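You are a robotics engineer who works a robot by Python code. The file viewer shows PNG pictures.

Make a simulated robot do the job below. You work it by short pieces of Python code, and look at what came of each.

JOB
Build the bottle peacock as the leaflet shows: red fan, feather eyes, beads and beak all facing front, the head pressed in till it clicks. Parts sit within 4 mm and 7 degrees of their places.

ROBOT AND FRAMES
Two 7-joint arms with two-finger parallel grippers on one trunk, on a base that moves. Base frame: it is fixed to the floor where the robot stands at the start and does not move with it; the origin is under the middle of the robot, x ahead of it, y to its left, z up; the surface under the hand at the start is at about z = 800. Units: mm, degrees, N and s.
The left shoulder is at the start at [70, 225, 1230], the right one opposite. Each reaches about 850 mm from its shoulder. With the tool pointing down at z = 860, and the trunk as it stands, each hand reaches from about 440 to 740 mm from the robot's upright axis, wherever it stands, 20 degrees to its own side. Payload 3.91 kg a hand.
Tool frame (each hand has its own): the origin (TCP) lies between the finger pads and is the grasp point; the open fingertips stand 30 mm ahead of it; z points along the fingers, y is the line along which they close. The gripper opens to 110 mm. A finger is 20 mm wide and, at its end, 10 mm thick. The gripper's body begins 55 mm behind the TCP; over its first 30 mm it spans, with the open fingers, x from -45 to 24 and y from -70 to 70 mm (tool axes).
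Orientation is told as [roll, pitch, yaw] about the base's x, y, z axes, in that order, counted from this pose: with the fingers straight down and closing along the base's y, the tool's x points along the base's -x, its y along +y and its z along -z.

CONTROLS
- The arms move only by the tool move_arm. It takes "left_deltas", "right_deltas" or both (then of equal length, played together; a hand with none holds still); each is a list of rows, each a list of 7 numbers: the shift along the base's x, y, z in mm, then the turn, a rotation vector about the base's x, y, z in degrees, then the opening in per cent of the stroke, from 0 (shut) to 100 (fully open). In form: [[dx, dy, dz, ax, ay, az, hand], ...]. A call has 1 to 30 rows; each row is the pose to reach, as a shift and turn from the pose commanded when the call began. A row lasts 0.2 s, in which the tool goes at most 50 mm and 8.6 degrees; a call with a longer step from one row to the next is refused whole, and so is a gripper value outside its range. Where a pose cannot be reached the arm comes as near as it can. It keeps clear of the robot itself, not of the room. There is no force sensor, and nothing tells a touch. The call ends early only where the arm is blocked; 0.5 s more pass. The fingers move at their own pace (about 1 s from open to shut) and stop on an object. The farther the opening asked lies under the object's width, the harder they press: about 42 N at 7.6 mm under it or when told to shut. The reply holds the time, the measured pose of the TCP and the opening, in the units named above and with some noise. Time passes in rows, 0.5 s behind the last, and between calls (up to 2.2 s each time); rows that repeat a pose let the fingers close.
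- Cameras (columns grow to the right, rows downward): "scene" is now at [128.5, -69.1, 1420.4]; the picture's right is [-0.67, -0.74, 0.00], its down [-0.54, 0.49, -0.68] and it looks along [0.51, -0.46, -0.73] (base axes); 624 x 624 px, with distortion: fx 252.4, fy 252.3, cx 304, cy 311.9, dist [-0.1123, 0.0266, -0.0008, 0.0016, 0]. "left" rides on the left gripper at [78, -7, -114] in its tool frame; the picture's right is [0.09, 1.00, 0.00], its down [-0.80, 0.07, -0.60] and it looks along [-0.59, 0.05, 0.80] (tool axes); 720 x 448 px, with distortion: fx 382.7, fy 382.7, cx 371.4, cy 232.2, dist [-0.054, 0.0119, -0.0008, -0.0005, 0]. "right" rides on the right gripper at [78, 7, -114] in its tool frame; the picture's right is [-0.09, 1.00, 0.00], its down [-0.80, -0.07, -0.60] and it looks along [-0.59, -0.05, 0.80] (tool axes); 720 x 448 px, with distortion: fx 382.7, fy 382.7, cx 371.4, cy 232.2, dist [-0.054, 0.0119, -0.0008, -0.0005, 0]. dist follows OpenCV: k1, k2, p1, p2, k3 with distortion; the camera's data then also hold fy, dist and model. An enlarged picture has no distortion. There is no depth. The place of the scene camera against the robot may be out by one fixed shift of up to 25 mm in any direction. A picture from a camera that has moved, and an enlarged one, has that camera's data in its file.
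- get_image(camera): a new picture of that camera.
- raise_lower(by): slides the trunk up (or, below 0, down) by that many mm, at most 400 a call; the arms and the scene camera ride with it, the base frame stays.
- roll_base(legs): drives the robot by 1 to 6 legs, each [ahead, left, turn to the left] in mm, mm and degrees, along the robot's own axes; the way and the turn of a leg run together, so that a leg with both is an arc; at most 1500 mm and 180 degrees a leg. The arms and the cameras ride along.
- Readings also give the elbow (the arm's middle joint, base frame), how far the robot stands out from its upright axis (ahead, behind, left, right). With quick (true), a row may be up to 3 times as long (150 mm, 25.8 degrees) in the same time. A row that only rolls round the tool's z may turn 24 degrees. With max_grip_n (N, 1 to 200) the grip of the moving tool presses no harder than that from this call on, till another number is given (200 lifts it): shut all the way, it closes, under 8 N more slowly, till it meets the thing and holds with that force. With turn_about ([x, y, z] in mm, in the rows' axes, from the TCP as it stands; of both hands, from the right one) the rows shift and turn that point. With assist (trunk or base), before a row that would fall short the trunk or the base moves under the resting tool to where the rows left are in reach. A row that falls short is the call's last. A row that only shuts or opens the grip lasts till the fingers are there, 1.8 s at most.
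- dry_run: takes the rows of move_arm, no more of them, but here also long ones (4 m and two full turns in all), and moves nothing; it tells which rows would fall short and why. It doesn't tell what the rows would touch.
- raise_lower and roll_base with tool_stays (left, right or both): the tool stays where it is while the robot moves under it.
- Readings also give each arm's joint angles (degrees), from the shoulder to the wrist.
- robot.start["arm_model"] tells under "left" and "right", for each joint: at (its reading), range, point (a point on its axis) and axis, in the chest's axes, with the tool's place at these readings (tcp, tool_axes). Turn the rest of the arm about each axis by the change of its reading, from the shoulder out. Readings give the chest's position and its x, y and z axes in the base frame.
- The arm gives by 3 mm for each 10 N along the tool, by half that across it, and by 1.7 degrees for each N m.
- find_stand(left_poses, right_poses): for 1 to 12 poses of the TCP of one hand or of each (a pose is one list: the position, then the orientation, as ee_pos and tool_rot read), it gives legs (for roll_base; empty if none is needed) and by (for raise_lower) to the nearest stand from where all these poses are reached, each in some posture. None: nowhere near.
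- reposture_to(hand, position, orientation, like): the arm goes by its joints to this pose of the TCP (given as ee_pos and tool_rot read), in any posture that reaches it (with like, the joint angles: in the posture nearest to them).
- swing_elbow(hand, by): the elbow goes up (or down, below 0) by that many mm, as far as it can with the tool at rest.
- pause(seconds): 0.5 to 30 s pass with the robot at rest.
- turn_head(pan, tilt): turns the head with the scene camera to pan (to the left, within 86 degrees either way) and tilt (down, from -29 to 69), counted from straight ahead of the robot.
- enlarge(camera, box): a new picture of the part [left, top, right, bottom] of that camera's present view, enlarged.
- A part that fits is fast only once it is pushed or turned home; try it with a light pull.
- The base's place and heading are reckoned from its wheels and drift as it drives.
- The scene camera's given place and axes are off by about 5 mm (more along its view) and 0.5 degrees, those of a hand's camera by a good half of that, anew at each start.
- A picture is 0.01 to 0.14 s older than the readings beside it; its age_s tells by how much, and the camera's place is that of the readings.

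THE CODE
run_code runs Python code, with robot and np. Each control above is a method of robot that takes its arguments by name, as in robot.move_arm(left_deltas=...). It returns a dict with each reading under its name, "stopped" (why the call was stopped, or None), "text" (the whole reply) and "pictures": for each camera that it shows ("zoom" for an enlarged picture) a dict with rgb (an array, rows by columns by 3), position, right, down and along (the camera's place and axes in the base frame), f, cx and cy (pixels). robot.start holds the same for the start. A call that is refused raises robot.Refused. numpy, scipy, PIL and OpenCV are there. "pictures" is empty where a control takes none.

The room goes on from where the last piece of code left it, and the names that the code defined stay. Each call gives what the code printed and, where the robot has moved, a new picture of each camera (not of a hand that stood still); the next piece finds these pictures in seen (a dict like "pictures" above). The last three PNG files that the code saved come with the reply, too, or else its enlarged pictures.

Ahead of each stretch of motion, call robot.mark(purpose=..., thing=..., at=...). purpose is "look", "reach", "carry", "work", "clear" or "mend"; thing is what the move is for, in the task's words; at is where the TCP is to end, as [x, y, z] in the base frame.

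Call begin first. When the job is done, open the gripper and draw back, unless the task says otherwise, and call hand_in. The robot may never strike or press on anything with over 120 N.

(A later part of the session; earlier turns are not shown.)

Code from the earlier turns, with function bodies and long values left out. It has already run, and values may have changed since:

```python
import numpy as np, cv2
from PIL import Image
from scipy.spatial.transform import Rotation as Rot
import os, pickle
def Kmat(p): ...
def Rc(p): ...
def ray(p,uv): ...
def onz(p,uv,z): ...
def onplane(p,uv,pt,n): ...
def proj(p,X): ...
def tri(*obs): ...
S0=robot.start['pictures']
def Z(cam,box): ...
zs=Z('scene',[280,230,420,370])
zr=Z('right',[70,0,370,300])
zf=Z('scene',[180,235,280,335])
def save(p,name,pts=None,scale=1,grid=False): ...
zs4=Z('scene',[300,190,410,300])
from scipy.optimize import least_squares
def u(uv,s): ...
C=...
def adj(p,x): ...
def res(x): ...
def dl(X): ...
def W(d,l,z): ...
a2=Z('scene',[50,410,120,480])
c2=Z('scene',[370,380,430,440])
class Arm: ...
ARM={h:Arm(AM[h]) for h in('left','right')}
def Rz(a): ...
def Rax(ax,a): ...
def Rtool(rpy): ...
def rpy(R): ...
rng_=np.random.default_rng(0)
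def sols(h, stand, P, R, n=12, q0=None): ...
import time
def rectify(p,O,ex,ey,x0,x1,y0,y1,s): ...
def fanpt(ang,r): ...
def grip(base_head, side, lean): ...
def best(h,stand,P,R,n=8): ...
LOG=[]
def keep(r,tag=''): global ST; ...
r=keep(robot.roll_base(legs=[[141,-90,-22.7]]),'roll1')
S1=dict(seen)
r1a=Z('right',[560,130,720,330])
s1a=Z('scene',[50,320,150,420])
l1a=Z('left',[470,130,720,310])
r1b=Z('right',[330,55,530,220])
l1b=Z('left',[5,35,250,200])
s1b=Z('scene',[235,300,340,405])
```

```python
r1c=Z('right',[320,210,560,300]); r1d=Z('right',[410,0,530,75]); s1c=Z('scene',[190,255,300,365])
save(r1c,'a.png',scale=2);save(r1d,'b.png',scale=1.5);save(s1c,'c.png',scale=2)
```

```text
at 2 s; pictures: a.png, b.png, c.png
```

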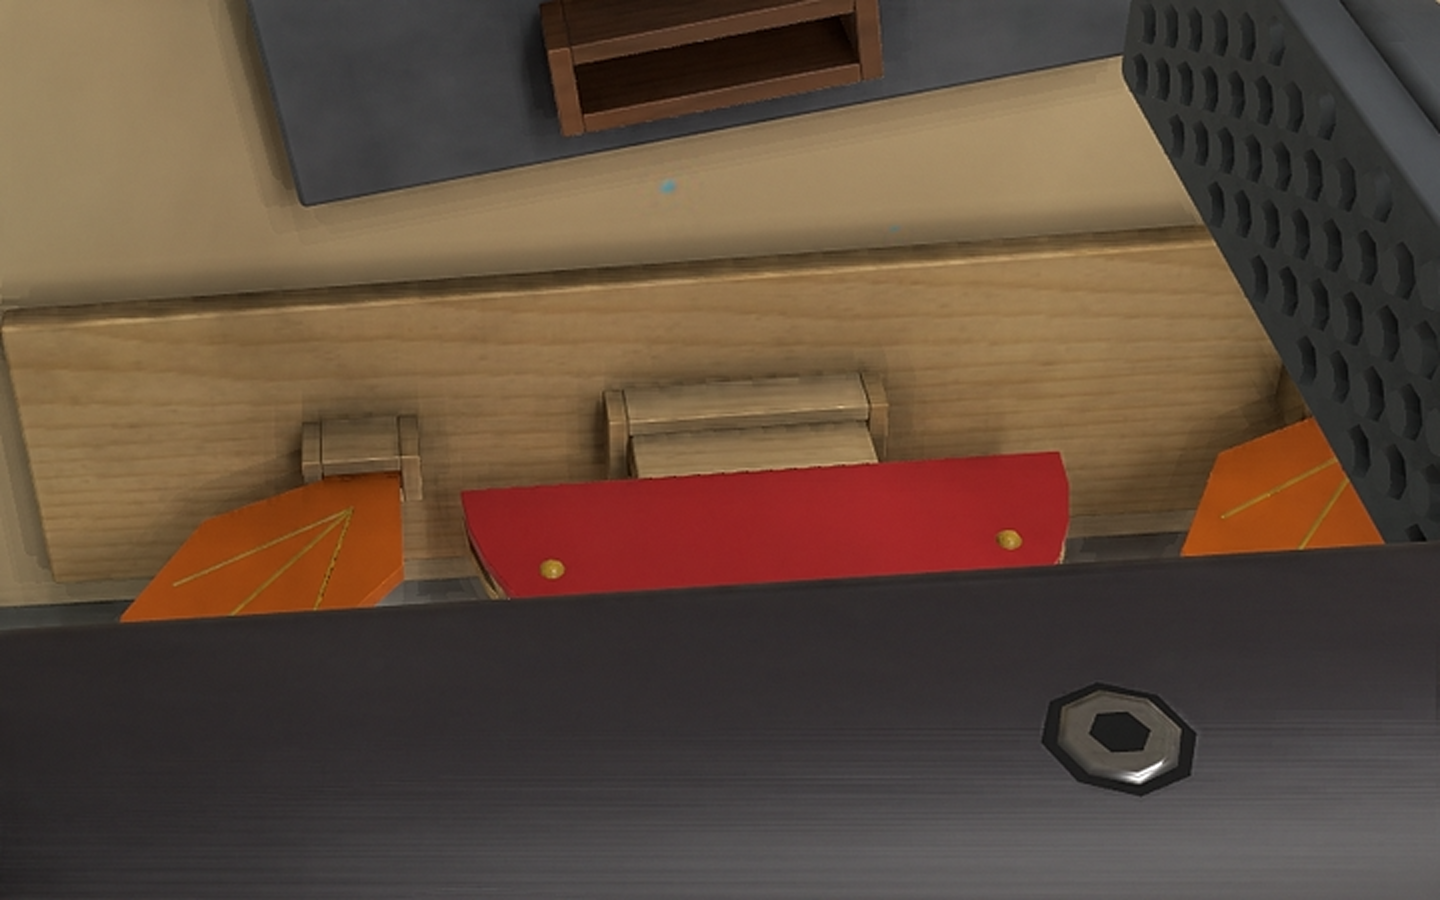

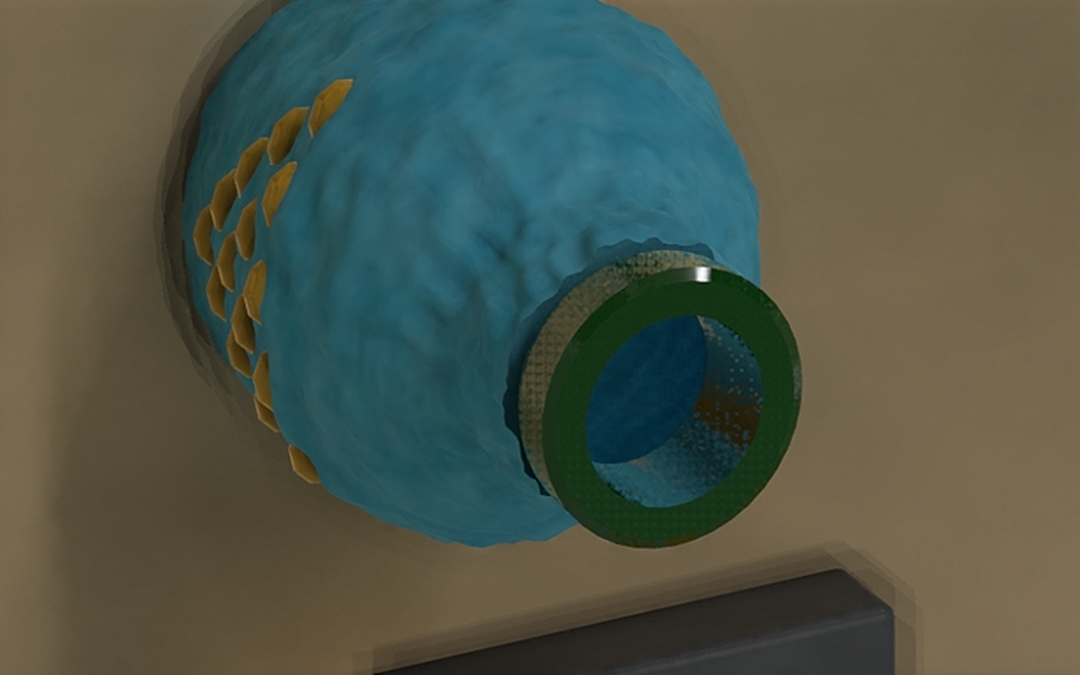

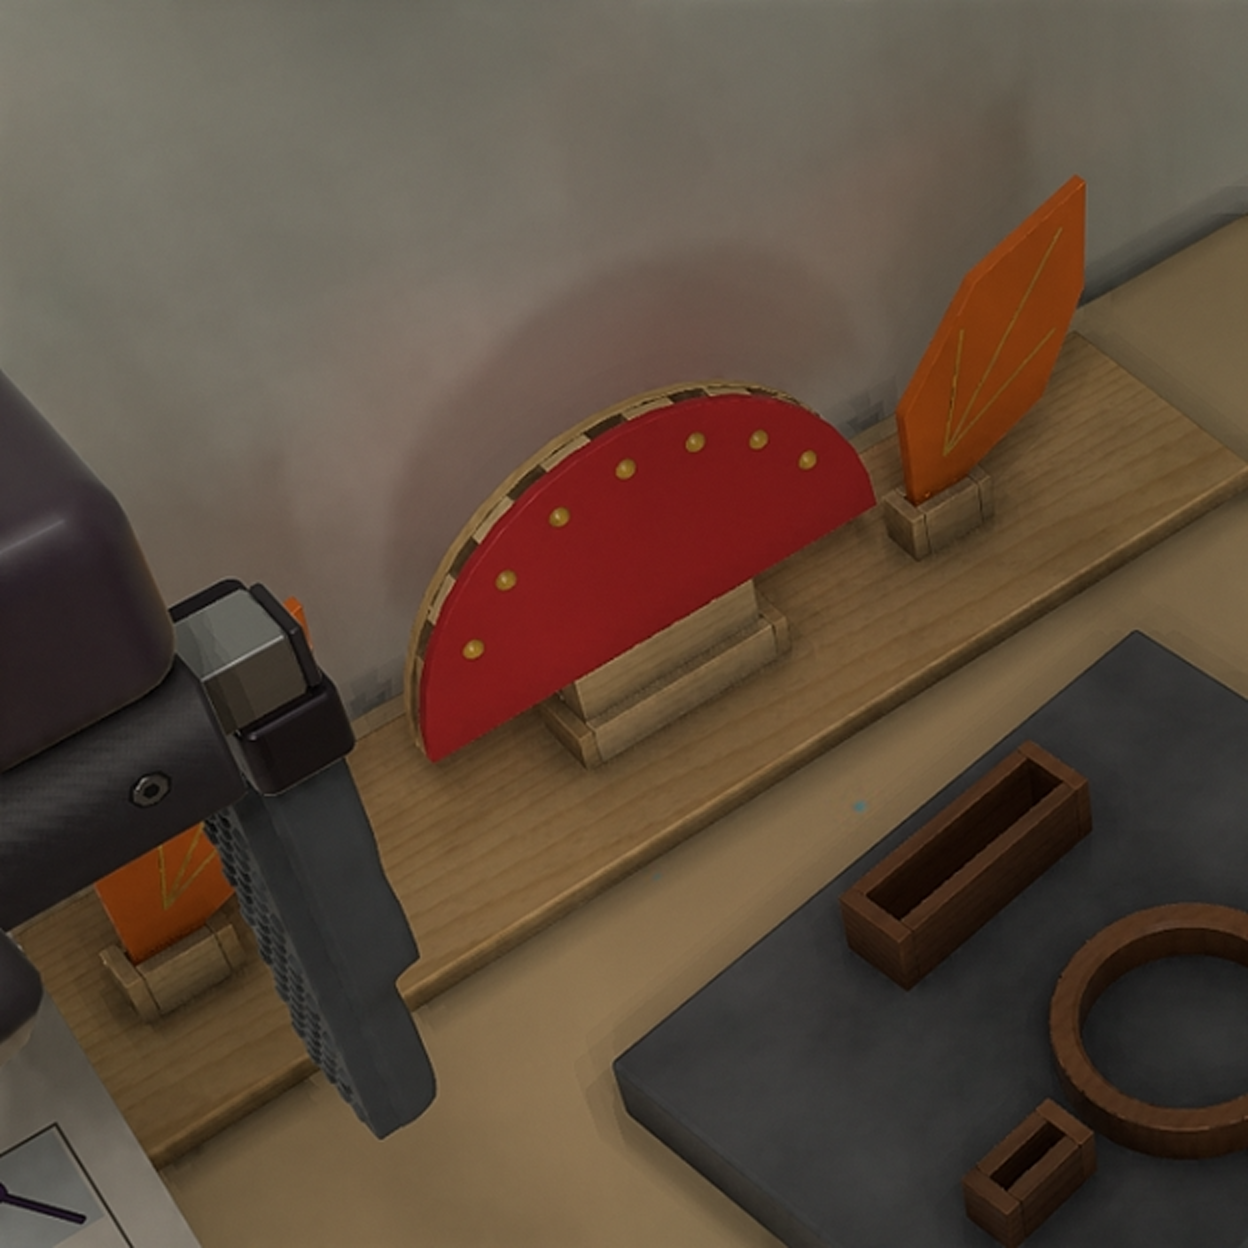

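```python
OBS=[]   # (name, cam, stand, pic, uv)
def ob(cam,stand,pic,s,d):
    meta={k:v for k,v in pic.items() if k!='rgb'}
    for k,v in d.items(): OBS.append((k,cam,stand,meta,u(v,s)))
ob('right',1,r1b,2,dict(fsFR=(617,730),fsFL=(914,673),fsBL=(920,753),fsBR=(631,806),fiFR=(640,743),fiFL=(895,694),fiBL=(899,740),fiBR=(647,790),
  lwFR=(918,355),lwFL=(1062,326),lwBL=(1063,395),lwBR=(924,422),rwFR=(398,465),rwFL=(533,439),rwBL=(542,501),rwBR=(411,529),pFR=(243,290),pFL=(1160,79),pBR=(397,868),speck=(727,852)))
ob('left',1,l1b,2,dict(fsFR=(627,735),fsFL=(945,720),fsBR=(671,824),fiFR=(660,753),fiFL=(932,742),fiBL=(956,792),fiBR=(686,806),
  lwFR=(855,367),lwFL=(1005,358),lwBL=(1031,437),lwBR=(885,445),rwFR=(280,392),rwFL=(426,385),rwBL=(465,463),rwBR=(319,469),pFR=(92,155),pFL=(1106,103),pBR=(498,860)))
ob('scene',1,s1b,2,dict(fsBL=(346,407),fsFL=(412,448),fsFR=(608,281),fsBR=(545,240),fiBL=(372,403),fiFL=(410,430),fiFR=(581,285),fiBR=(546,259),
  lwBL=(475,705),lwFL=(527,740),lwFR=(615,656),lwBR=(564,619),rwBL=(806,394),rwFL=(853,424),rwFR=(930,353),rwBR=(882,323),pBL=(108,583),pFL=(586,967),pFR=(1119,416),pBR=(659,124),speck=(367,311),btop=(977,632)))
ob('scene',1,s1c,2,dict(speck=(859,806),d60=(473,650),d40=(506,580),d20=(559,517),d0=(625,469),dm20=(695,442),dm40=(758,439),dm60=(807,460),fanL=(433,763),fanR=(876,503),rwV=(947,455),lwV=(166,908),rwTip=(1084,181)))
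ob('right',1,r1c,2,dict(speck=(668,187),d60=(1009,540),dm60=(552,569),fanL=(1059,452),fanR=(462,492),rwV=(352,510),r1FR=(4,325)))
ob('right',1,r1d,1.5,dict(btop=(673,412)))
ob('right',1,r1a,1.5,dict(eP_b=(968,545),eG1_f=(940,345),leafBR=(549,60)))
ob('scene',1,s1a,1,dict(eG2_b=(199,337)))
ob('scene',0,zf,1,dict(eG2_b=(132,265),eG1_b=(243,243),eP_b=(349,221),eY_b=(452,201)))
ob('scene',0,zs,1,dict(pBL=(172,311),pBR=(380,235),pFR=(508,355),pFL=(286,455),btop=(449,355),r1FR=(433,200)))
ob('scene',0,zs4,1.5,dict(d60=(146,675),d40=(177,636),dm40=(348,598),dm60=(374,623),fanL=(103,740),fanR=(405,669),rwV=(459,650),speck=(343,847)))
ob('right',0,zr,1,dict(pBR=(243,281),pFR=(209,103),pFL=(471,147),btop=(335,88),leafBR=(581,293),r1FR=(165,287),d60=(395,413),d40=(377,421)))
OBS=[o for o in OBS if not(o[0] in('d60','d40') and o[1]=='right' and o[2]==0)]
for i,(s_,l_,r_) in enumerate(C):
    for cam,o in(('scene',s_),('left',l_),('right',r_)): OBS.append(('leaf%d'%i,cam,0,{k:v for k,v in o[0].items() if k!='rgb'},o[1]))
CAMS=['scene','left','right']
CAL={c_:np.zeros(6) for c_ in CAMS}; STD={0:np.zeros(6),1:np.zeros(6)}; REF=1
PIV=W(155,-60,0)
def cor(p,cam,stand=None,cal=None,std=None):
    x=(cal or CAL)[cam];y=(std or STD)[CUR if stand is None else stand]
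    R0=Rc(p);pos=np.array(p['position'])+R0@x[:3];R=R0@Rot.from_rotvec(np.radians(x[3:])).as_matrix()
    Rs=Rot.from_rotvec(np.radians(y[3:])).as_matrix();pos=Rs@(pos-PIV)+PIV+y[:3];R=Rs@R
    q=dict(p);q['position']=pos;q['right'],q['down'],q['along']=R.T;return q
CUR=1
def BA(extra=None,verbose=True,skip=()):
    global PT
    from collections import Counter
    O=[o for o in OBS if o[0] not in skip]
    cnt={}
    for o in O: cnt.setdefault(o[0],set()).add((o[1],tuple(np.round(np.array(o[3]['position'])/15))))
    names=[k for k,v in cnt.items() if len(v)>1];O=[o for o in O if o[0] in names]
    X0=np.array([tri(*[(cor(o[3],o[1],o[2]),o[4]) for o in O if o[0]==k])[0] for k in names])
    sts=[s_ for s_ in STD if s_!=REF]
    idx=np.array([names.index(o[0]) for o in O]);ci=np.array([CAMS.index(o[1]) for o in O]);si=np.array([sts.index(o[2])+1 if o[2]!=REF else 0 for o in O])
    R0=np.array([Rc(o[3]) for o in O]);P0=np.array([o[3]['position'] for o in O]);V=np.array([Rc(o[3]).T@ray(o[3],o[4])[1] for o in O])
    wt=np.array([1/0.5 if o[1]=='scene' else 1/0.35 for o in O])
    def unpack(x):
        return x[:18].reshape(3,6),np.r_[np.zeros((1,6)),x[18:18+6*len(sts)].reshape(-1,6)],x[18+6*len(sts):].reshape(-1,3)
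    def f(x):
        c_,s_,X=unpack(x)
        Rcam=Rot.from_rotvec(np.radians(c_[:,3:])).as_matrix()[ci];Rs=Rot.from_rotvec(np.radians(s_[:,3:])).as_matrix()[si]
        pos=P0+np.einsum('nij,nj->ni',R0,c_[ci,:3]);pos=np.einsum('nij,nj->ni',Rs,pos-PIV)+PIV+s_[si,:3]
        v=np.einsum('nij,nj->ni',Rs@R0@Rcam,V)
        e=np.cross(X[idx]-pos,v)
        f.e=e
        out=[(e*wt[:,None]).ravel(),c_[0,:3]/14,c_[0,3:]/.5,(c_[1:,:3]/2.5).ravel(),(c_[1:,3:]/.3).ravel(),(s_[1:]/np.array([5,5,.7,.05,.05,.5])).ravel()]
        if extra: out.append(extra(dict(zip(names,X)),dict(zip(CAMS,c_))))
        return np.concatenate(out)
    x0=np.r_[np.concatenate([CAL[c_] for c_ in CAMS]),np.concatenate([STD[s_] for s_ in sts]),X0.ravel()]
    s=least_squares(f,x0,loss='soft_l1',f_scale=2);f(s.x);c_,s_,X=unpack(s.x)
    for i,k in enumerate(CAMS):CAL[k]=c_[i].copy()
    for i,k in enumerate(sts):STD[k]=s_[i+1].copy()
    PT=dict(zip(names,X));e=np.linalg.norm(f.e,axis=1)
    if verbose:
        print(CAL,STD,'rms',np.sqrt((e**2).mean()))
        print('worst',[(O[i][0],O[i][1],O[i][2],round(e[i],1)) for i in np.argsort(-e)[:8]])
BA()
for k,v in PT.items(): print(k,v,dl(v))
```

```text
{'scene': array([-3.37,  3.78, 27.4 , -0.13, -0.04,  0.33]), 'left': array([-12.25,  -0.55,  -2.2 ,  -0.2 ,   0.02,  -0.23]), 'right': array([13.24, -0.68,  0.2 , -0.06, -0.35, -0.13])} {0: array([  3.97, -23.49,   0.78,   0.02,  -0.  ,   0.17]), 1: array([0., 0., 0., 0., 0., 0.])} rms 0.909933865346704
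worst [('leaf3', 'scene', 0, np.float64(3.0)), ('leaf4', 'scene', 0, np.float64(3.0)), ('leaf2', 'scene', 0, np.float64(3.0)), ('pFL', 'right', 0, np.float64(2.7)), ('leaf1', 'scene', 0, np.float64(2.7)), ('leaf5', 'scene', 0, np.float64(2.6)), ('leaf0', 'scene', 0, np.float64(2.6)), ('leaf6', 'scene', 0, np.float64(2.2))]
fsFR [ 457.22 -607.55  888.9 ] [ 654.92 -386.33  888.9 ]
fsFL [ 472.83 -546.02  889.58] [ 645.79 -323.51  889.58]
fsBL [ 492.9  -551.31  888.52] [ 666.36 -320.72  888.52]
fsBR [ 476.27 -612.56  889.09] [ 674.43 -383.67  889.09]
fiFR [ 462.6  -604.44  888.46] [ 658.69 -381.4   888.46]
fiFL [ 476.17 -551.26  889.12] [ 650.88 -327.08  889.12]
fiBL [ 487.59 -554.21  888.44] [ 662.56 -325.44  888.44]
fiBR [ 474.08 -607.81  888.41] [ 670.6  -380.12  888.41]
lwFR [ 410.26 -522.52  884.32] [ 578.99 -325.75  884.32]
lwFL [ 416.77 -496.12  885.3 ] [ 574.9  -298.87  885.3 ]
lwBL [ 430.4  -499.8   884.88] [ 588.91 -297.05  884.88]
lwBR [ 423.72 -525.89  884.62] [ 592.71 -323.71  884.62]
rwFR [ 383.6  -622.61  885.15] [ 592.67 -428.41  885.15]
rwFL [ 390.37 -595.99  886.4 ] [ 588.73 -401.23  886.4 ]
rwBL [ 403.71 -600.13  885.61] [ 602.64 -399.96  885.61]
rwBR [ 396.89 -626.47  885.36] [ 606.42 -426.9   885.36]
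pFR [ 342.42 -635.81  869.61] [ 559.67 -456.37  869.61]
pFL [ 387.4  -463.72  867.86] [ 535.37 -280.17  867.86]
pBR [ 478.93 -672.55  869.35] [ 699.85 -438.08  869.35]
speck [ 525.38 -604.11  847.01] [ 716.57 -357.08  847.01]
pBL [ 525.84 -501.48  866.29] [ 677.73 -262.07  866.29]
btop [ 322.43 -498.93  982.5 ] [ 488.82 -337.57  982.5 ]
d60 [ 601.29 -564.52  910.23] [ 771.55 -291.45  910.23]
d40 [ 598.74 -578.4   922.87] [ 774.51 -305.24  922.87]
dm40 [ 571.91 -647.12  922.03] [ 776.02 -379.    922.03]
dm60 [ 564.15 -655.62  910.23] [ 772.1  -389.82  910.23]
fanL [ 607.8  -547.98  882.91] [ 771.24 -273.68  882.91]
fanR [ 557.68 -672.64  882.45] [ 772.63 -408.03  882.45]
rwV [ 549.69 -696.75  883.91] [ 774.49 -433.36  883.91]
r1FR [ 487.22 -755.55  852.62] [ 739.27 -511.59  852.62]
eP_b [ 698.88 -333.02  970.79] [773.12 -40.22 970.79]
leafBR [ 528.33 -391.14  848.37] [ 637.8  -159.19  848.37]
eG2_b [ 739.26 -244.02  967.47] [776.37  57.46 967.47]
leaf0 [ 371.47 -321.82  849.51] [ 466.35 -155.16  849.51]
leaf1 [ 377.65 -315.53  855.54] [ 469.65 -146.99  855.54]
leaf2 [ 400.37 -268.72  858.63] [472.73 -95.05 858.63]
leaf3 [ 431.16 -198.04  859.52] [474.13 -17.97 859.52]
leaf4 [ 428.29 -281.02  911.88] [503.23 -95.73 911.88]
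leaf5 [525.99  24.93 848.41] [476.41 224.32 848.41]
leaf6 [526.16  16.23 852.62] [479.9  216.35 852.62]
at 2 s; pictures: none, as the robot has not moved
```

```python
CAL={c_:np.zeros(6) for c_ in CAMS}; STD={0:np.zeros(6),1:np.zeros(6)}
for k in ['fsFR','fsFL','fsBR','lwFR','rwBR','pFR','pFL','pBR']:
    X,e=tri(*[(o[3],o[4]) for o in OBS if o[0]==k and o[2]==1 and o[1]!='scene'])
    o=[o for o in OBS if o[0]==k and o[2]==1 and o[1]=='scene'][0]
    oo,v=ray(o[3],o[4]);print(k,X,dl(X),e,'scene miss',(X-oo)-((X-oo)@v)*v)
ALL=list(OBS)
OBS=[o for o in ALL if o[2]==1];BA()
for k,v in PT.items(): print(k,v,dl(v))
print(S1['scene']['position'],S1['left']['position'],S1['right']['position'],r1b['position'],r1c['position'],r1d['position'])
```

```text
fsFR [ 468.11 -620.94  859.04] [ 670.1  -394.54  859.04] [1.16 1.16] scene miss [-1.11  8.6  -6.74]
fsFL [ 485.4  -554.54  859.32] [ 660.66 -326.57  859.32] [1.33 1.33] scene miss [-0.83  9.51 -6.17]
fsBR [ 488.52 -626.33  859.51] [ 691.02 -391.7   859.51] [1.08 1.08] scene miss [-1.33  8.02 -6.54]
lwFR [ 417.85 -529.35  853.85] [ 588.62 -329.15  853.85] [0.87 0.87] scene miss [ 0.05  8.52 -4.69]
rwBR [ 402.97 -641.42  855.28] [ 617.76 -438.39  855.28] [1.01 1.01] scene miss [-0.53  8.45 -6.57]
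pFR [ 344.19 -651.44  838.08] [ 567.28 -470.13  838.08] [1.56 1.56] scene miss [ 0.51  9.55 -7.08]
pFL [ 393.28 -465.91  836.27] [ 541.64 -279.95  836.27] [1.31 1.31] scene miss [ 0.92 10.19 -4.09]
pBR [ 490.72 -690.34  838.67] [ 717.55 -450.    838.67] [1.18 1.18] scene miss [-1.69  8.26 -7.58]
{'scene': array([-8.26,  8.64,  4.83, -0.19,  0.37,  0.35]), 'left': array([-0.63, -0.25, -0.18, -0.19,  0.12, -0.06]), 'right': array([ 0.42,  0.27, -0.17,  0.12, -0.04, -0.1 ])} {0: array([ 0., -0.,  0.,  0., -0., -0.]), 1: array([0., 0., 0., 0., 0., 0.])} rms 0.29304217853037307
worst [('fsFL', 'scene', 1, np.float64(0.9)), ('pFL', 'scene', 1, np.float64(0.9)), ('lwBL', 'scene', 1, np.float64(0.6)), ('lwBR', 'scene', 1, np.float64(0.6)), ('rwBR', 'scene', 1, np.float64(0.5)), ('pFR', 'right', 1, np.float64(0.5)), ('fiBL', 'scene', 1, np.float64(0.5)), ('lwFR', 'scene', 1, np.float64(0.4))]
fsFR [ 468.86 -621.12  858.48] [ 670.86 -394.41  858.48]
fsFL [ 485.82 -554.65  859.29] [ 661.09 -326.52  859.29]
fsBL [ 507.22 -560.24  858.3 ] [ 683.01 -323.49  858.3 ]
fsBR [ 489.36 -626.46  858.79] [ 691.85 -391.5   858.79]
fiFR [ 474.65 -617.74  858.03] [ 674.91 -389.07  858.03]
fiFL [ 489.41 -560.3   858.78] [ 666.57 -330.36  858.78]
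fiBL [ 501.7  -563.45  858.14] [ 679.14 -328.57  858.14]
fiBR [ 486.99 -621.33  858.05] [ 687.69 -387.67  858.05]
lwFR [ 418.35 -529.38  853.13] [ 589.09 -328.99  853.13]
lwFL [ 425.43 -500.8   854.28] [ 584.69 -299.88  854.28]
lwBL [ 440.14 -504.76  853.92] [ 599.8  -297.9   853.92]
lwBR [ 432.9  -533.    853.53] [ 603.92 -326.76  853.53]
rwFR [ 389.38 -637.65  853.93] [ 603.76 -440.1   853.93]
rwFL [ 396.76 -608.87  855.32] [ 599.56 -410.69  855.32]
rwBL [ 411.12 -613.32  854.51] [ 614.53 -409.3   854.51]
rwBR [ 403.74 -641.75  854.28] [ 618.59 -438.4   854.28]
pFR [ 344.7  -652.07  836.96] [ 568.   -470.52  836.96]
pFL [ 393.45 -466.15  836.18] [ 541.89 -280.1   836.18]
pBR [ 491.75 -690.75  837.83] [ 718.66 -449.98  837.83]
speck [ 541.41 -616.69  814.72] [ 736.2  -362.55  814.72]
btop [ 324.02 -504.19  957.46] [ 492.3  -341.81  957.46]
d60 [ 623.78 -574.29  882.44] [ 796.06 -291.86  882.44]
dm60 [ 583.13 -672.29  882.84] [ 796.01 -397.96  882.84]
fanL [ 631.19 -556.31  852.53] [ 796.03 -272.42  852.53]
fanR [ 575.23 -690.06  853.93] [ 795.51 -417.4   853.93]
rwV [ 567.14 -716.23  854.62] [ 798.06 -444.67  854.62]
[ 216.3 -227.6 1420.3] [ 373.9 -280.9 1237.4] [ 233.6 -558.1 1275.9] [ 233.6 -558.1 1275.9] [ 233.6 -558.1 1275.9] [ 233.6 -558.1 1275.9]
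at 2 s; pictures: none, as the robot has not moved
```

```python
g0=cv2.cvtColor(S0['scene']['rgb'],cv2.COLOR_RGB2GRAY);g1=cv2.cvtColor(S1['scene']['rgb'],cv2.COLOR_RGB2GRAY)
for n_,(x,y) in dict(warn=(452,42),armr=(570,28),rled=(372,212),rwrist=(375,118),lled=(157,338),lwrist=(75,262),shoulder=(520,298),rrail=(335,232)).items():
    t=g0[y-12:y+13,x-12:x+13];m=cv2.matchTemplate(g1[max(0,y-24):y+25,x-24:x+25],t,cv2.TM_CCOEFF_NORMED);_,mx,_,loc=cv2.minMaxLoc(m)
    print(n_,loc[0]-12,loc[1]-(y-12-max(0,y-24)),round(mx,2))
for S_,st in((S0,robot.start),(S1,ST)):
    Rch=np.array(st['chest axes']);print((np.array(S_['scene']['position'])-st['chest position'])@Rch, Rch.T@Rc(S_['scene']))
    print((np.array(st['right_ee_pos'])-st['chest position'])@Rch,(np.array(st['left_ee_pos'])-st['chest position'])@Rch)
Image.fromarray(cv2.resize(np.dstack([g0,g1,g1]),None,fx=1.6,fy=1.6)).save('a.png')
```

```text
warn -7 0 0.96
armr -11 2 0.92
rled -3 -1 0.84
rwrist -5 -1 0.94
lled -2 -3 0.91
lwrist -1 -4 0.83
shoulder -12 -2 0.63
rrail -3 -1 0.91
[125.47 -67.44 190.2 ] [[-0.67 -0.54  0.51]
 [-0.74  0.49 -0.46]
 [ 0.   -0.68 -0.73]]
[ 343.59 -373.48  -70.2 ] [ 369.08  -50.01 -106.6 ]
[  42.91 -136.27  190.23] [[-1.   -0.05  0.04]
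 [-0.06  0.73 -0.68]
 [ 0.   -0.68 -0.73]]
[ -17.47 -507.15  -69.81] [ 227.81 -293.43 -108.15]
at 2 s; pictures: a.png
```

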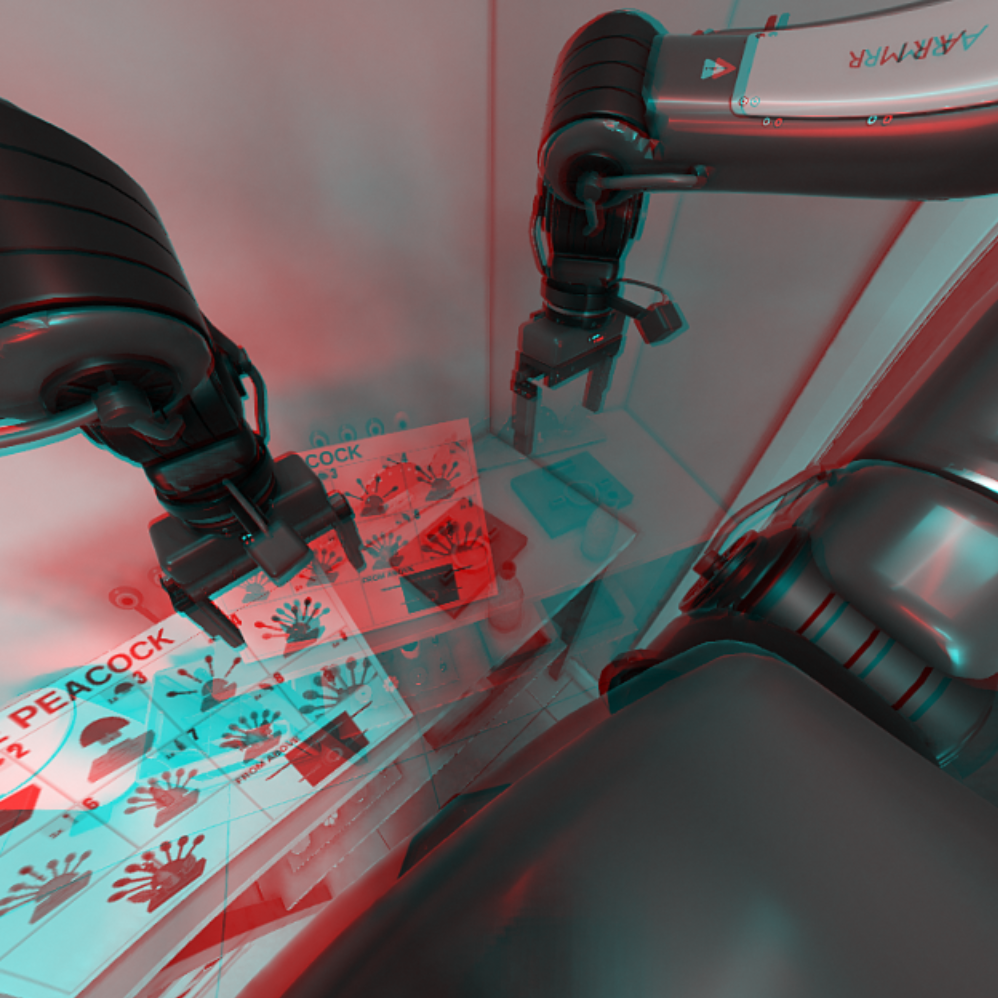

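```python
OBS=ALL
CAL={c_:np.zeros(6) for c_ in CAMS};CAL['shift']=np.zeros(3); STD={0:np.zeros(6),1:np.zeros(6)}
def cor(p,cam,stand=None):
    x=CAL[cam];y=STD[CUR if stand is None else stand]
    R0=Rc(p);pos=np.array(p['position'])+R0@x[:3]+(CAL['shift'] if cam=='scene' else 0);R=R0@Rot.from_rotvec(np.radians(x[3:])).as_matrix()
    Rs=Rot.from_rotvec(np.radians(y[3:])).as_matrix();pos=Rs@(pos-PIV)+PIV+y[:3];R=Rs@R
    q=dict(p);q['position']=pos;q['right'],q['down'],q['along']=R.T;return q
def BA(extra=None,verbose=True,skip=()):
    global PT,BAS
    O=[o for o in OBS if o[0] not in skip]
    cnt={}
    for o in O: cnt.setdefault(o[0],set()).add((o[1],tuple(np.round(np.array(o[3]['position'])/15))))
    names=[k for k,v in cnt.items() if len(v)>1];O=[o for o in O if o[0] in names]
    X0=np.array([tri(*[(cor(o[3],o[1],o[2]),o[4]) for o in O if o[0]==k])[0] for k in names])
    sts=[s_ for s_ in STD if s_!=REF]
    idx=np.array([names.index(o[0]) for o in O]);ci=np.array([CAMS.index(o[1]) for o in O]);si=np.array([sts.index(o[2])+1 if o[2]!=REF else 0 for o in O])
    R0=np.array([Rc(o[3]) for o in O]);P0=np.array([o[3]['position'] for o in O]);V=np.array([Rc(o[3]).T@ray(o[3],o[4])[1] for o in O])
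    wt=np.array([1/np.hypot(0.8/o[3]['f'],0.0004) for o in O])
    def unpack(x):
        return x[:18].reshape(3,6),x[18:21],np.r_[np.zeros((1,6)),x[21:21+6*len(sts)].reshape(-1,6)],x[21+6*len(sts):].reshape(-1,3)
    def f(x):
        c_,sh,s_,X=unpack(x)
        Rcam=Rot.from_rotvec(np.radians(c_[:,3:])).as_matrix()[ci];Rs=Rot.from_rotvec(np.radians(s_[:,3:])).as_matrix()[si]
        pos=P0+np.einsum('nij,nj->ni',R0,c_[ci,:3])+(ci==0)[:,None]*sh;pos=np.einsum('nij,nj->ni',Rs,pos-PIV)+PIV+s_[si,:3]
        v=np.einsum('nij,nj->ni',Rs@R0@Rcam,V)
        D=X[idx]-pos;e=np.cross(D,v);f.e=e
        out=[(e*(wt/np.linalg.norm(D,axis=1))[:,None]).ravel(),sh/14,c_[0,:3]/5,c_[0,3:]/.5,(c_[1:,:3]/2).ravel(),(c_[1:,3:]/.25).ravel(),(s_[1:]/np.array([8,8,.7,.06,.06,1])).ravel()]
        if extra: out.append(extra(dict(zip(names,X)),dict(zip(CAMS,c_))))
        return np.concatenate(out)
    x0=np.r_[np.concatenate([CAL[c_] for c_ in CAMS]),CAL['shift'],np.concatenate([STD[s_] for s_ in sts]),X0.ravel()]
    s=least_squares(f,x0,loss='soft_l1',f_scale=2,x_scale='jac');f(s.x);c_,sh,s_,X=unpack(s.x);BAS=s
    for i,k in enumerate(CAMS):CAL[k]=c_[i].copy()
    CAL['shift']=sh.copy()
    for i,k in enumerate(sts):STD[k]=s_[i+1].copy()
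    PT=dict(zip(names,X));e=np.linalg.norm(f.e,axis=1)
    if verbose:
        print(CAL,STD,'rms',np.sqrt((e**2).mean()))
        print('worst',[(O[i][0],O[i][1],O[i][2],round(float(e[i]),1)) for i in np.argsort(-e)[:8]])
BA()
for k,v in PT.items(): print(k,v,dl(v))
```

```text
{'scene': array([-0.85, -4.76,  5.53, -0.42,  0.15,  0.34]), 'left': array([ 1.38,  0.31, -0.93, -0.13,  0.22, -0.01]), 'right': array([-0.75, -0.9 ,  0.26,  0.02, -0.16, -0.08]), 'shift': array([-0.71, 12.22, -4.72])} {0: array([ 2.46, -6.85, -0.48,  0.03,  0.01,  0.07]), 1: array([0., 0., 0., 0., 0., 0.])} rms 0.3839181013851099
worst [('pFL', 'right', 0, 2.0), ('pFL', 'scene', 1, 1.4), ('fsFL', 'scene', 1, 0.9), ('pBR', 'scene', 0, 0.8), ('leafBR', 'right', 0, 0.7), ('btop', 'right', 0, 0.7), ('r1FR', 'right', 0, 0.6), ('fsFL', 'left', 1, 0.6)]
fsFR [ 470.99 -623.92  852.5 ] [ 673.9  -396.19  852.5 ]
fsFL [ 488.19 -556.69  853.36] [ 664.07 -327.49  853.36]
fsBL [ 510.02 -562.34  852.02] [ 686.4  -324.36  852.02]
fsBR [ 491.88 -629.38  852.61] [ 695.29 -393.23  852.61]
fiFR [ 476.89 -620.51  851.96] [ 678.05 -390.78  851.96]
fiFL [ 491.91 -562.38  852.63] [ 669.68 -331.33  852.63]
fiBL [ 504.44 -565.6   851.99] [ 682.49 -329.51  851.99]
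fiBR [ 489.38 -624.18  851.95] [ 690.99 -389.39  851.95]
lwFR [ 419.7  -530.93  847.04] [ 590.93 -329.9   847.04]
lwFL [ 426.85 -502.06  848.2 ] [ 586.49 -300.5   848.2 ]
lwBL [ 441.89 -506.02  847.59] [ 601.9  -298.4   847.59]
lwBR [ 434.53 -534.6   847.37] [ 606.04 -327.62  847.37]
rwFR [ 390.21 -640.43  848.31] [ 605.58 -442.35  848.31]
rwFL [ 397.71 -611.34  849.72] [ 601.38 -412.61  849.72]
rwBL [ 412.29 -615.86  848.68] [ 616.59 -411.21  848.68]
rwBR [ 404.85 -644.64  848.39] [ 620.73 -440.64  848.39]
pFR [ 344.97 -654.83  831.5 ] [ 569.31 -472.97  831.5 ]
pFL [ 394.49 -466.72  829.29] [ 543.07 -280.23  829.29]
pBR [ 494.34 -694.74  831.05] [ 722.58 -452.68  831.05]
speck [ 545.23 -619.8   807.06] [ 740.91 -363.97  807.06]
pBL [ 543.82 -505.14  831.86] [ 695.74 -258.57  831.86]
btop [ 323.54 -505.53  955.1 ] [ 492.37 -343.23  955.1 ]
d60 [ 628.74 -576.75  876.  ] [ 801.59 -292.24  876.  ]
d40 [ 624.96 -590.97  891.1 ] [ 803.54 -306.82  891.1 ]
dm40 [ 595.53 -666.3   889.92] [ 805.18 -387.68  889.92]
dm60 [ 587.49 -676.18  876.39] [ 801.54 -399.88  876.39]
fanL [ 635.87 -558.52  846.07] [ 801.21 -272.67  846.07]
fanR [ 580.09 -694.53  846.27] [ 801.72 -419.68  846.27]
rwV [ 571.17 -720.72  847.96] [ 803.5  -447.28  847.96]
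r1FR [ 502.2  -784.26  813.93] [ 764.1  -532.37  813.93]
eP_b [ 735.76 -323.45  942.73] [803.53 -17.26 942.73]
leafBR [ 545.39 -388.56  812.99] [ 652.57 -150.27  812.99]
eG2_b [ 775.78 -225.09  943.6 ] [802.87  88.92 943.6 ]
leaf0 [ 377.17 -312.37  807.68] [ 468.   -144.25  807.68]
leaf1 [ 383.89 -305.52  814.39] [ 471.58 -135.36  814.39]
leaf2 [ 408.93 -254.25  817.55] [475.1  -78.41 817.55]
leaf3 [ 443.04 -176.68  818.37] [476.93   6.32 818.37]
leaf4 [ 439.65 -268.02  876.28] [508.76 -79.37 876.28]
leaf5 [548.26  68.74 806.23] [480.22 273.32 806.23]
leaf6 [548.54  59.19 810.87] [484.13 264.6  810.87]
at 2 s; pictures: none, as the robot has not moved
```

```python
c2c=cor(c2,'scene',0);a2c=cor(a2,'scene',0)
print('side floor',[dl(onz(c2c,uv,0)) for uv in [(143,205),(160,235),(225,340)]])
print('back floor',[dl(onz(a2c,uv,0)) for uv in [(228,324),(373,277)]])
s1c_=cor(S1['scene'],'scene',1);r1_=cor(S1['right'],'right',1)
print('table right edge',[dl(onz(r1_,uv,807)) for uv in [(168,2),(215,140),(260,285)]],[dl(onz(s1c_,uv,807)) for uv in [(398,334),(303,270)]])
r1a_=cor(r1a,'right',1)
for n_,uv in dict(G1f=(940,345),G2f=(1088,328),Pb=(968,545)).items(): print(n_,dl(onz(r1a_,u(uv,1.5),943)))
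for n_,uv in dict(G1f=(742,213),G2f=(878,203),Pf=(1015,194),Pb=(785,393)).items(): print(n_,[dl(onz(r1a_,u(uv,1.5),z)) for z in (830,835,840)])
w1=Z('scene',[330,385,400,455]);w2=Z('right',[225,245,305,295]);w3=Z('scene',[290,0,470,260])
save(w1,'a.png');save(w2,'b.png');save(w3,'c.png',scale=1.5)
```

```text
side floor [array([ 557.63, -652.32,    0.  ]), array([ 538.15, -651.9 ,    0.  ]), array([ 471.47, -653.52,    0.  ])]
back floor [array([ 859.78, 1081.97,    0.  ]), array([859.37, 992.02,  -0.  ])]
table right edge [array([ 447.28, -647.88,  807.  ]), array([ 606.03, -646.39,  807.  ]), array([ 866.68, -654.34,  807.  ])] [array([ 442.3 , -648.48,  807.  ]), array([ 872.18, -642.36,  807.  ])]
G1f [704.61 -70.82 943.  ]
G2f [701.5  -25.31 943.  ]
Pb [803.54 -17.36 943.  ]
G1f [array([720.65, -62.43, 830.  ]), array([717.37, -66.53, 835.  ]), array([714.1 , -70.62, 840.  ])]
G2f [array([720.51,  -8.3 , 830.  ]), array([717.23, -13.  , 835.  ]), array([713.95, -17.7 , 840.  ])]
Pf [array([720.89,  45.89, 830.  ]), array([717.61,  40.58, 835.  ]), array([714.32,  35.27, 840.  ])]
Pb [array([820.99,  -8.22, 830.  ]), array([816.59, -12.92, 835.  ]), array([812.18, -17.63, 840.  ])]
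at 2 s; pictures: a.png, b.png, c.png
```

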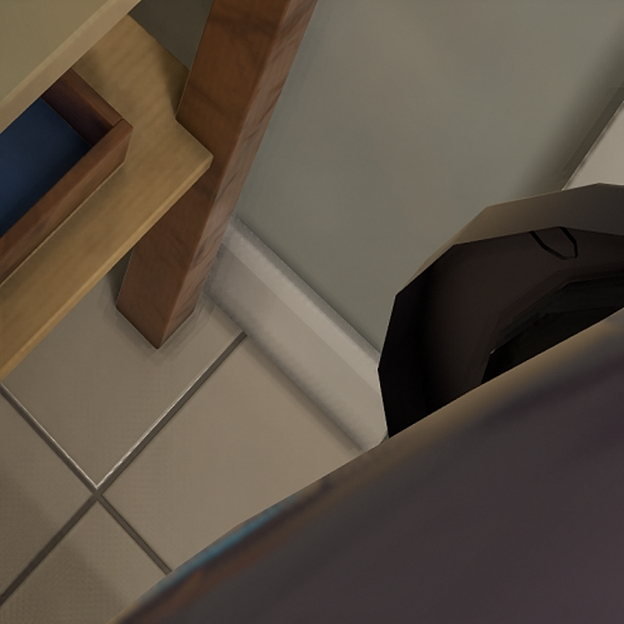

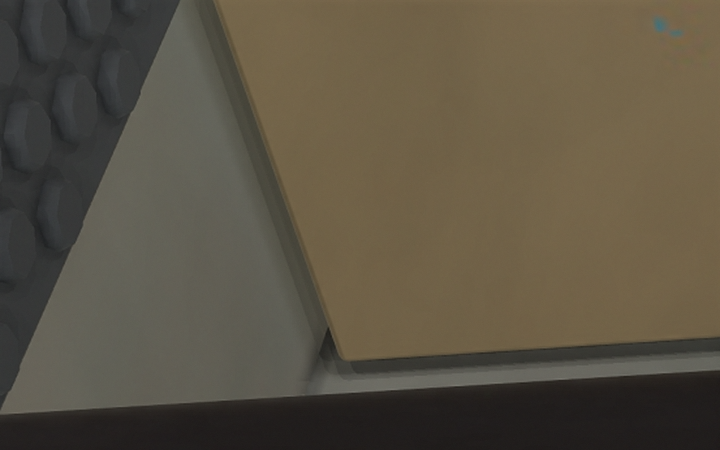

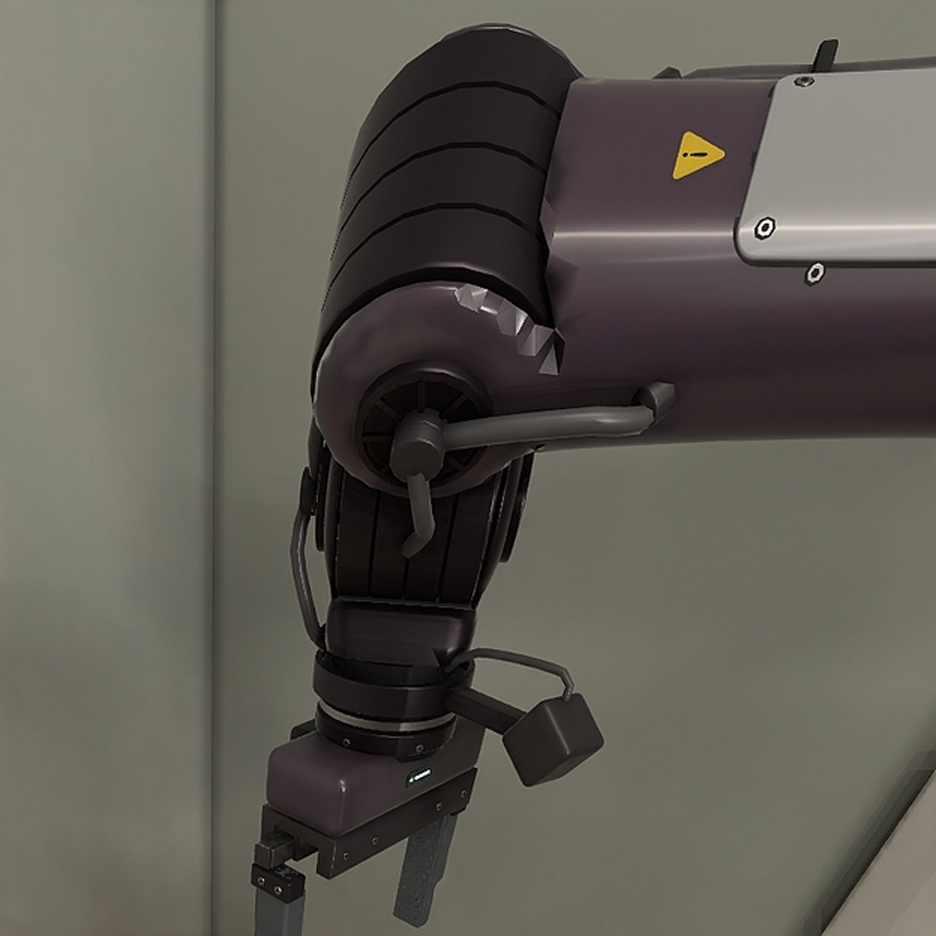

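```python
w1c=cor(w1,'scene',1);w2c=cor(w2,'right',1);w3c=cor(w3,'scene',1)
print('floor line',[dl(onz(w1c,uv,0)) for uv in [(245,335),(290,380),(362,448)]])
def vline(p,uv):
    o,v=ray(p,uv);return o[:2],v[:2]/np.linalg.norm(v[:2])
L=[vline(w3c,u((215,500),1.5)),vline(w3c,u((215,880),1.5)),vline(w2c,(324,345)),vline(w2c,(312,380)),vline(cor(zs4,'scene',0),u((850,215),1.5)),vline(cor(zs4,'scene',0),u((762,520),1.5))]
for o,v in L:
    o=dl(np.r_[o,0]);v=dl(np.r_[v,0]);print([ (round(d_),round(o[1]+(d_-o[0])*v[1]/v[0],1)) for d_ in (875,885,895)])
# wrist size
st=ST;Rch=np.array(st['chest axes']).T
p,R,pts,ax=ARM['right'].fk(st['right_joint angles']);pw=pts@Rch.T+st['chest position'];aw=ax@Rch.T
Tp=np.array(st['right_ee_pos']);TR=Rtool(st['right_tool_rot'])
mk=[pw[4],pw[4]+aw[4]*50,pw[4]-aw[4]*50,pw[5],pw[5]+aw[5]*40,pw[5]-aw[5]*40,pw[6],Tp+TR@[78,7,-114],Tp+TR@[24,55,-55],Tp+TR@[-24,55,-55],Tp+TR@[24,-55,-55],Tp+TR@[-45,0,-85]]
save(w3,'a.png',pts=proj(w3c,mk),scale=1.5)
print('mm per px(1.5x) at wrist',np.linalg.norm(pw[4]-w3c['position'])/w3['f']/1.5,(pw[4]-w3c['position'])@w3c['along']/w3['f']/1.5,(pw[5]-w3c['position'])@w3c['along']/w3['f']/1.5)
```

```text
floor line [array([ 434.97, -651.15,    0.  ]), array([ 397.25, -650.97,    0.  ]), array([ 340.51, -652.6 ,    0.  ])]
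[(875, np.float64(-662.0)), (885, np.float64(-671.2)), (895, np.float64(-680.5))]
[(875, np.float64(-665.7)), (885, np.float64(-675.0)), (895, np.float64(-684.3))]
[(875, np.float64(-658.0)), (885, np.float64(-663.2)), (895, np.float64(-668.4))]
[(875, np.float64(-658.1)), (885, np.float64(-663.3)), (895, np.float64(-668.5))]
[(875, np.float64(-659.2)), (885, np.float64(-668.2)), (895, np.float64(-677.1))]
[(875, np.float64(-661.1)), (885, np.float64(-670.1)), (895, np.float64(-679.1))]
mm per px(1.5x) at wrist 0.4168320857199676 0.28096401126164683 0.3749470146907936
at 2 s; pictures: a.png
```

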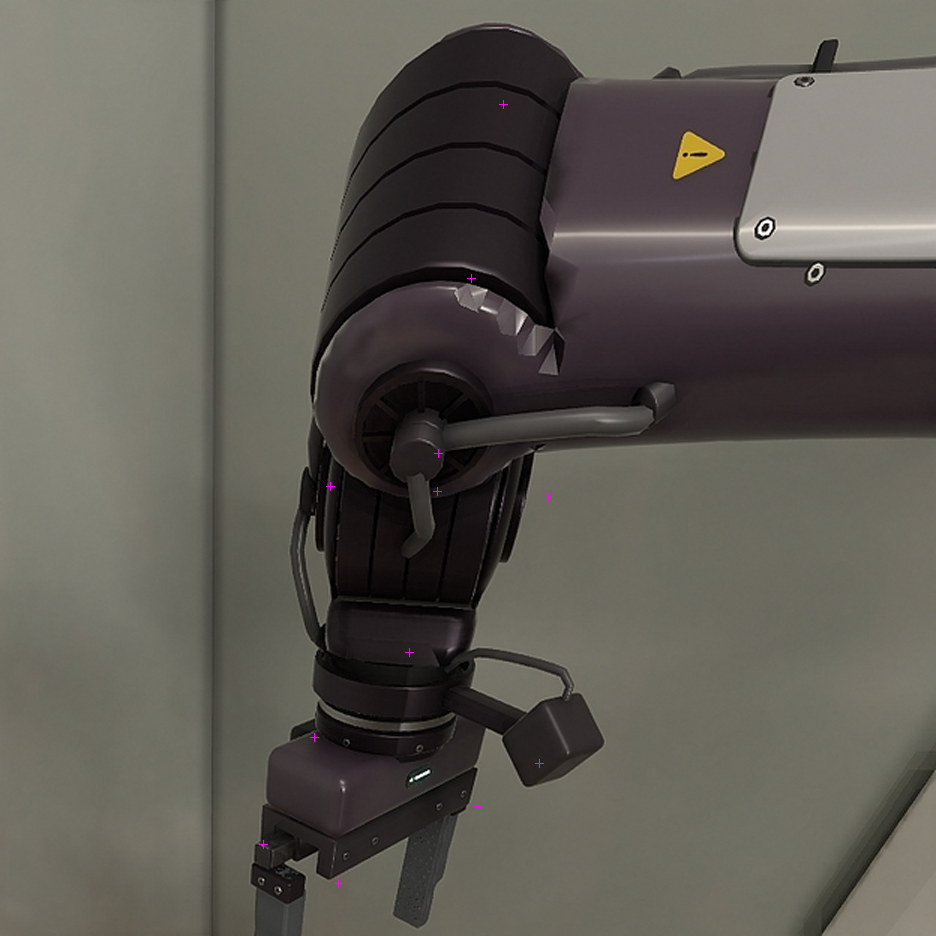

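```python
print(os.cpu_count())
def bfk(A,Q):
    N=len(Q);R=np.tile(np.eye(3),(N,1,1));t=np.zeros((N,3));pts=np.zeros((N,7,3));ax=np.zeros((N,7,3))
    for i in range(7):
        pts[:,i]=R@A.p[i]+t;ax[:,i]=R@A.a[i]
        k=A.a[i];th=np.radians(Q[:,i]-A.q0[i])[:,None,None];K=np.array([[0,-k[2],k[1]],[k[2],0,-k[0]],[-k[1],k[0],0]])
        Ri=np.eye(3)+np.sin(th)*K+(1-np.cos(th))*(K@K)
        t=t+np.einsum('nij,nj->ni',R,A.p[i]-Ri@A.p[i]);R=R@Ri
    return R@A.t+t,R@A.R,pts,ax
def bik(A,P,R,Q,it=45,margin=2):
    lo=A.rng[:,0]+margin;hi=A.rng[:,1]-margin;Q=np.clip(Q,lo,hi)
    for _ in range(it):
        p,Rr,pts,ax=bfk(A,Q)
        e=np.c_[P-p,200*Rot.from_matrix(R@Rr.transpose(0,2,1)).as_rotvec()]
        J=np.concatenate([np.cross(ax,p[:,None]-pts),200*ax],2).transpose(0,2,1)
        free=np.ones(Q.shape,bool)
        for _2 in range(2):
            Jf=J*free[:,None,:];dq=np.degrees(np.einsum('nji,nj->ni',Jf,np.linalg.solve(Jf@Jf.transpose(0,2,1)+25*np.eye(6),e[...,None])[...,0]))
            free&=~(((Q<=lo+1e-6)&(dq<0))|((Q>=hi-1e-6)&(dq>0)))
        m=np.maximum(np.abs(dq).max(1,keepdims=True)/20,1);Q=np.clip(Q+dq/m,lo,hi)
    return Q,np.linalg.norm(e,axis=1)
BODY=np.array([[x,y,z] for x in(-24,24) for y in(-56,0,56) for z in(-55,-100)]+[[-45,y,z] for y in(-25,25) for z in(-80,-105)],float)
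def spheres(p,R,pts,ax):
    # returns centres (N,M,3), radii (M)
    L=[];r=[]
    for t in(.4,.7,1):L.append(pts[:,1]*(1-t)+pts[:,3]*t);r.append(62 if t<1 else 75)
    for t in(.2,.4,.6,.8,.9):L.append(pts[:,3]*(1-t)+pts[:,4]*t);r.append(50)
    for t in(-28,0,28):L.append(pts[:,4]+ax[:,4]*t);r.append(40)
    L.append(pts[:,5]);r.append(43);L.append(pts[:,6]);r.append(37)
    L.append(p+R@np.array([84,0,-124.]));r.append(25)
    for b in BODY:L.append(p+R@b);r.append(0)
    return np.stack(L,1),np.array(r)
LEAF=np.array([[468,807],[612,1060],[654,807.]])
def room_clear(Cw,r):
    D=dl(Cw);out={}
    out['back']=(875-D[...,0]-r).min(-1);out['side']=(D[...,1]+661-r).min(-1)
    q=D[...,[0,2]];ds=[]
    for i in range(2):
        a_,b_=LEAF[i],LEAF[i+1];t=np.clip(((q-a_)@(b_-a_))/((b_-a_)@(b_-a_)),0,1);ds.append(np.linalg.norm(q-(a_+t[...,None]*(b_-a_)),axis=-1))
    inside=(q[...,1]<np.interp(q[...,0],LEAF[:,0],LEAF[:,1],left=0,right=0))
    d2=np.where(inside,0,np.minimum(*ds));dy=np.maximum(np.maximum(-149-D[...,1],D[...,1]-276),0)
    out['leaf']=(np.hypot(d2,dy)-r).min(-1)
    out['table']=np.where(D[...,0]>438-r,D[...,2]-807-r,999).min(-1)
    return out
def chestpose(stand):
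    Rb=Rz(stand[2]-22.5);return W(stand[0],stand[1],1229.6+stand[3])+Rb@np.array([2,-1,0]),Rb
def feas(h,stand,poses,n=40):
    c,Rb=chestpose(stand);A=ARM[h];K=len(poses)
    P=np.repeat(np.array([Rb.T@(p[1]-c) for p in poses]),n,0);R=np.repeat(np.array([Rb.T@p[2] for p in poses]),n,0)
    Q,e=bik(A,P,R,rng_.uniform(A.rng[:,0],A.rng[:,1],(K*n,7)))
    p,Rr,pts,ax=bfk(A,Q);Cc_,r=spheres(p,Rr,pts,ax);cl=room_clear(Cc_@Rb.T+c,r);clr=np.min(list(cl.values()),0)
    el=dl(pts[:,3]@Rb.T+c);out=[]
    for k in range(K):
        i=np.arange(k*n,k*n+n);i=i[(e[i]<.5)&(clr[i]>3)]
        out.append([(Q[j],el[j],clr[j]) for j in i])
    return out
FH=-14.7;FC=W(680,-360,860);FN=Rz(FH)@np.array([1.,0,0]);FL_=Rz(FH)@np.array([0,1.,0])
POS=[('fan',W(807,-346,908),grip(-22.5,-1,0)),('fan+',W(807,-346,908),grip(-22.5,1,0)),
('G1f r55',W(708,-70,898),grip(-22.5,-1,-55)),('ins60',fanpt(60,159),grip(FH,-1,5)),
('G1b l45',W(806,36,943),grip(-22.5,1,45)),('G1b l45 up',W(806,36,985),grip(-22.5,1,45)),('ins-60',fanpt(-60,204),grip(FH,1,-15)),
('G2b',W(806,89,950),grip(-22.5,-1,-20)),('ins20',fanpt(20,210),grip(FH,-1,0)),
('Pb l15',W(806,-17,950),grip(-22.5,1,15)),('ins-40',fanpt(-40,210),grip(FH,1,-25)),
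('rw',W(806,-480,890),grip(-22.5,1,0)),('bottle',W(492,-343,950),grip(-22.5,-1,0)),('head',W(708,89,880),grip(-22.5,-1,0))]
print([p[0] for p in POS]);t=time.time()
for stand in [(155,-60,30,0),(155,-20,35,0),(155,-20,45,0),(155,-20,45,-80),(155,-60,45,-80),(155,-60,60,-80),(155,-60,60,0)]:
    print(stand,[len(x) for x in feas('right',stand,POS)])
print(time.time()-t)
```

```text
2
['fan', 'fan+', 'G1f r55', 'ins60', 'G1b l45', 'G1b l45 up', 'ins-60', 'G2b', 'ins20', 'Pb l15', 'ins-40', 'rw', 'bottle', 'head']
(155, -60, 30, 0) [21, 22, 18, 21, 1, 2, 20, 11, 15, 8, 18, 22, 0, 6]
(155, -20, 35, 0) [28, 23, 17, 19, 7, 7, 17, 12, 16, 15, 16, 20, 7, 7]
(155, -20, 45, 0) [24, 19, 15, 20, 12, 7, 10, 24, 14, 17, 11, 31, 16, 29]
(155, -20, 45, -80) [22, 18, 14, 20, 5, 11, 14, 22, 17, 15, 16, 14, 5, 21]
(155, -60, 45, -80) [25, 14, 23, 22, 8, 4, 23, 22, 19, 11, 9, 17, 0, 19]
(155, -60, 60, -80) [15, 14, 20, 15, 15, 13, 11, 21, 5, 16, 9, 17, 9, 21]
(155, -60, 60, 0) [15, 9, 20, 10, 8, 5, 13, 19, 7, 15, 12, 25, 16, 18]
3.6169071197509766
at 2 s; pictures: none, as the robot has not moved
```

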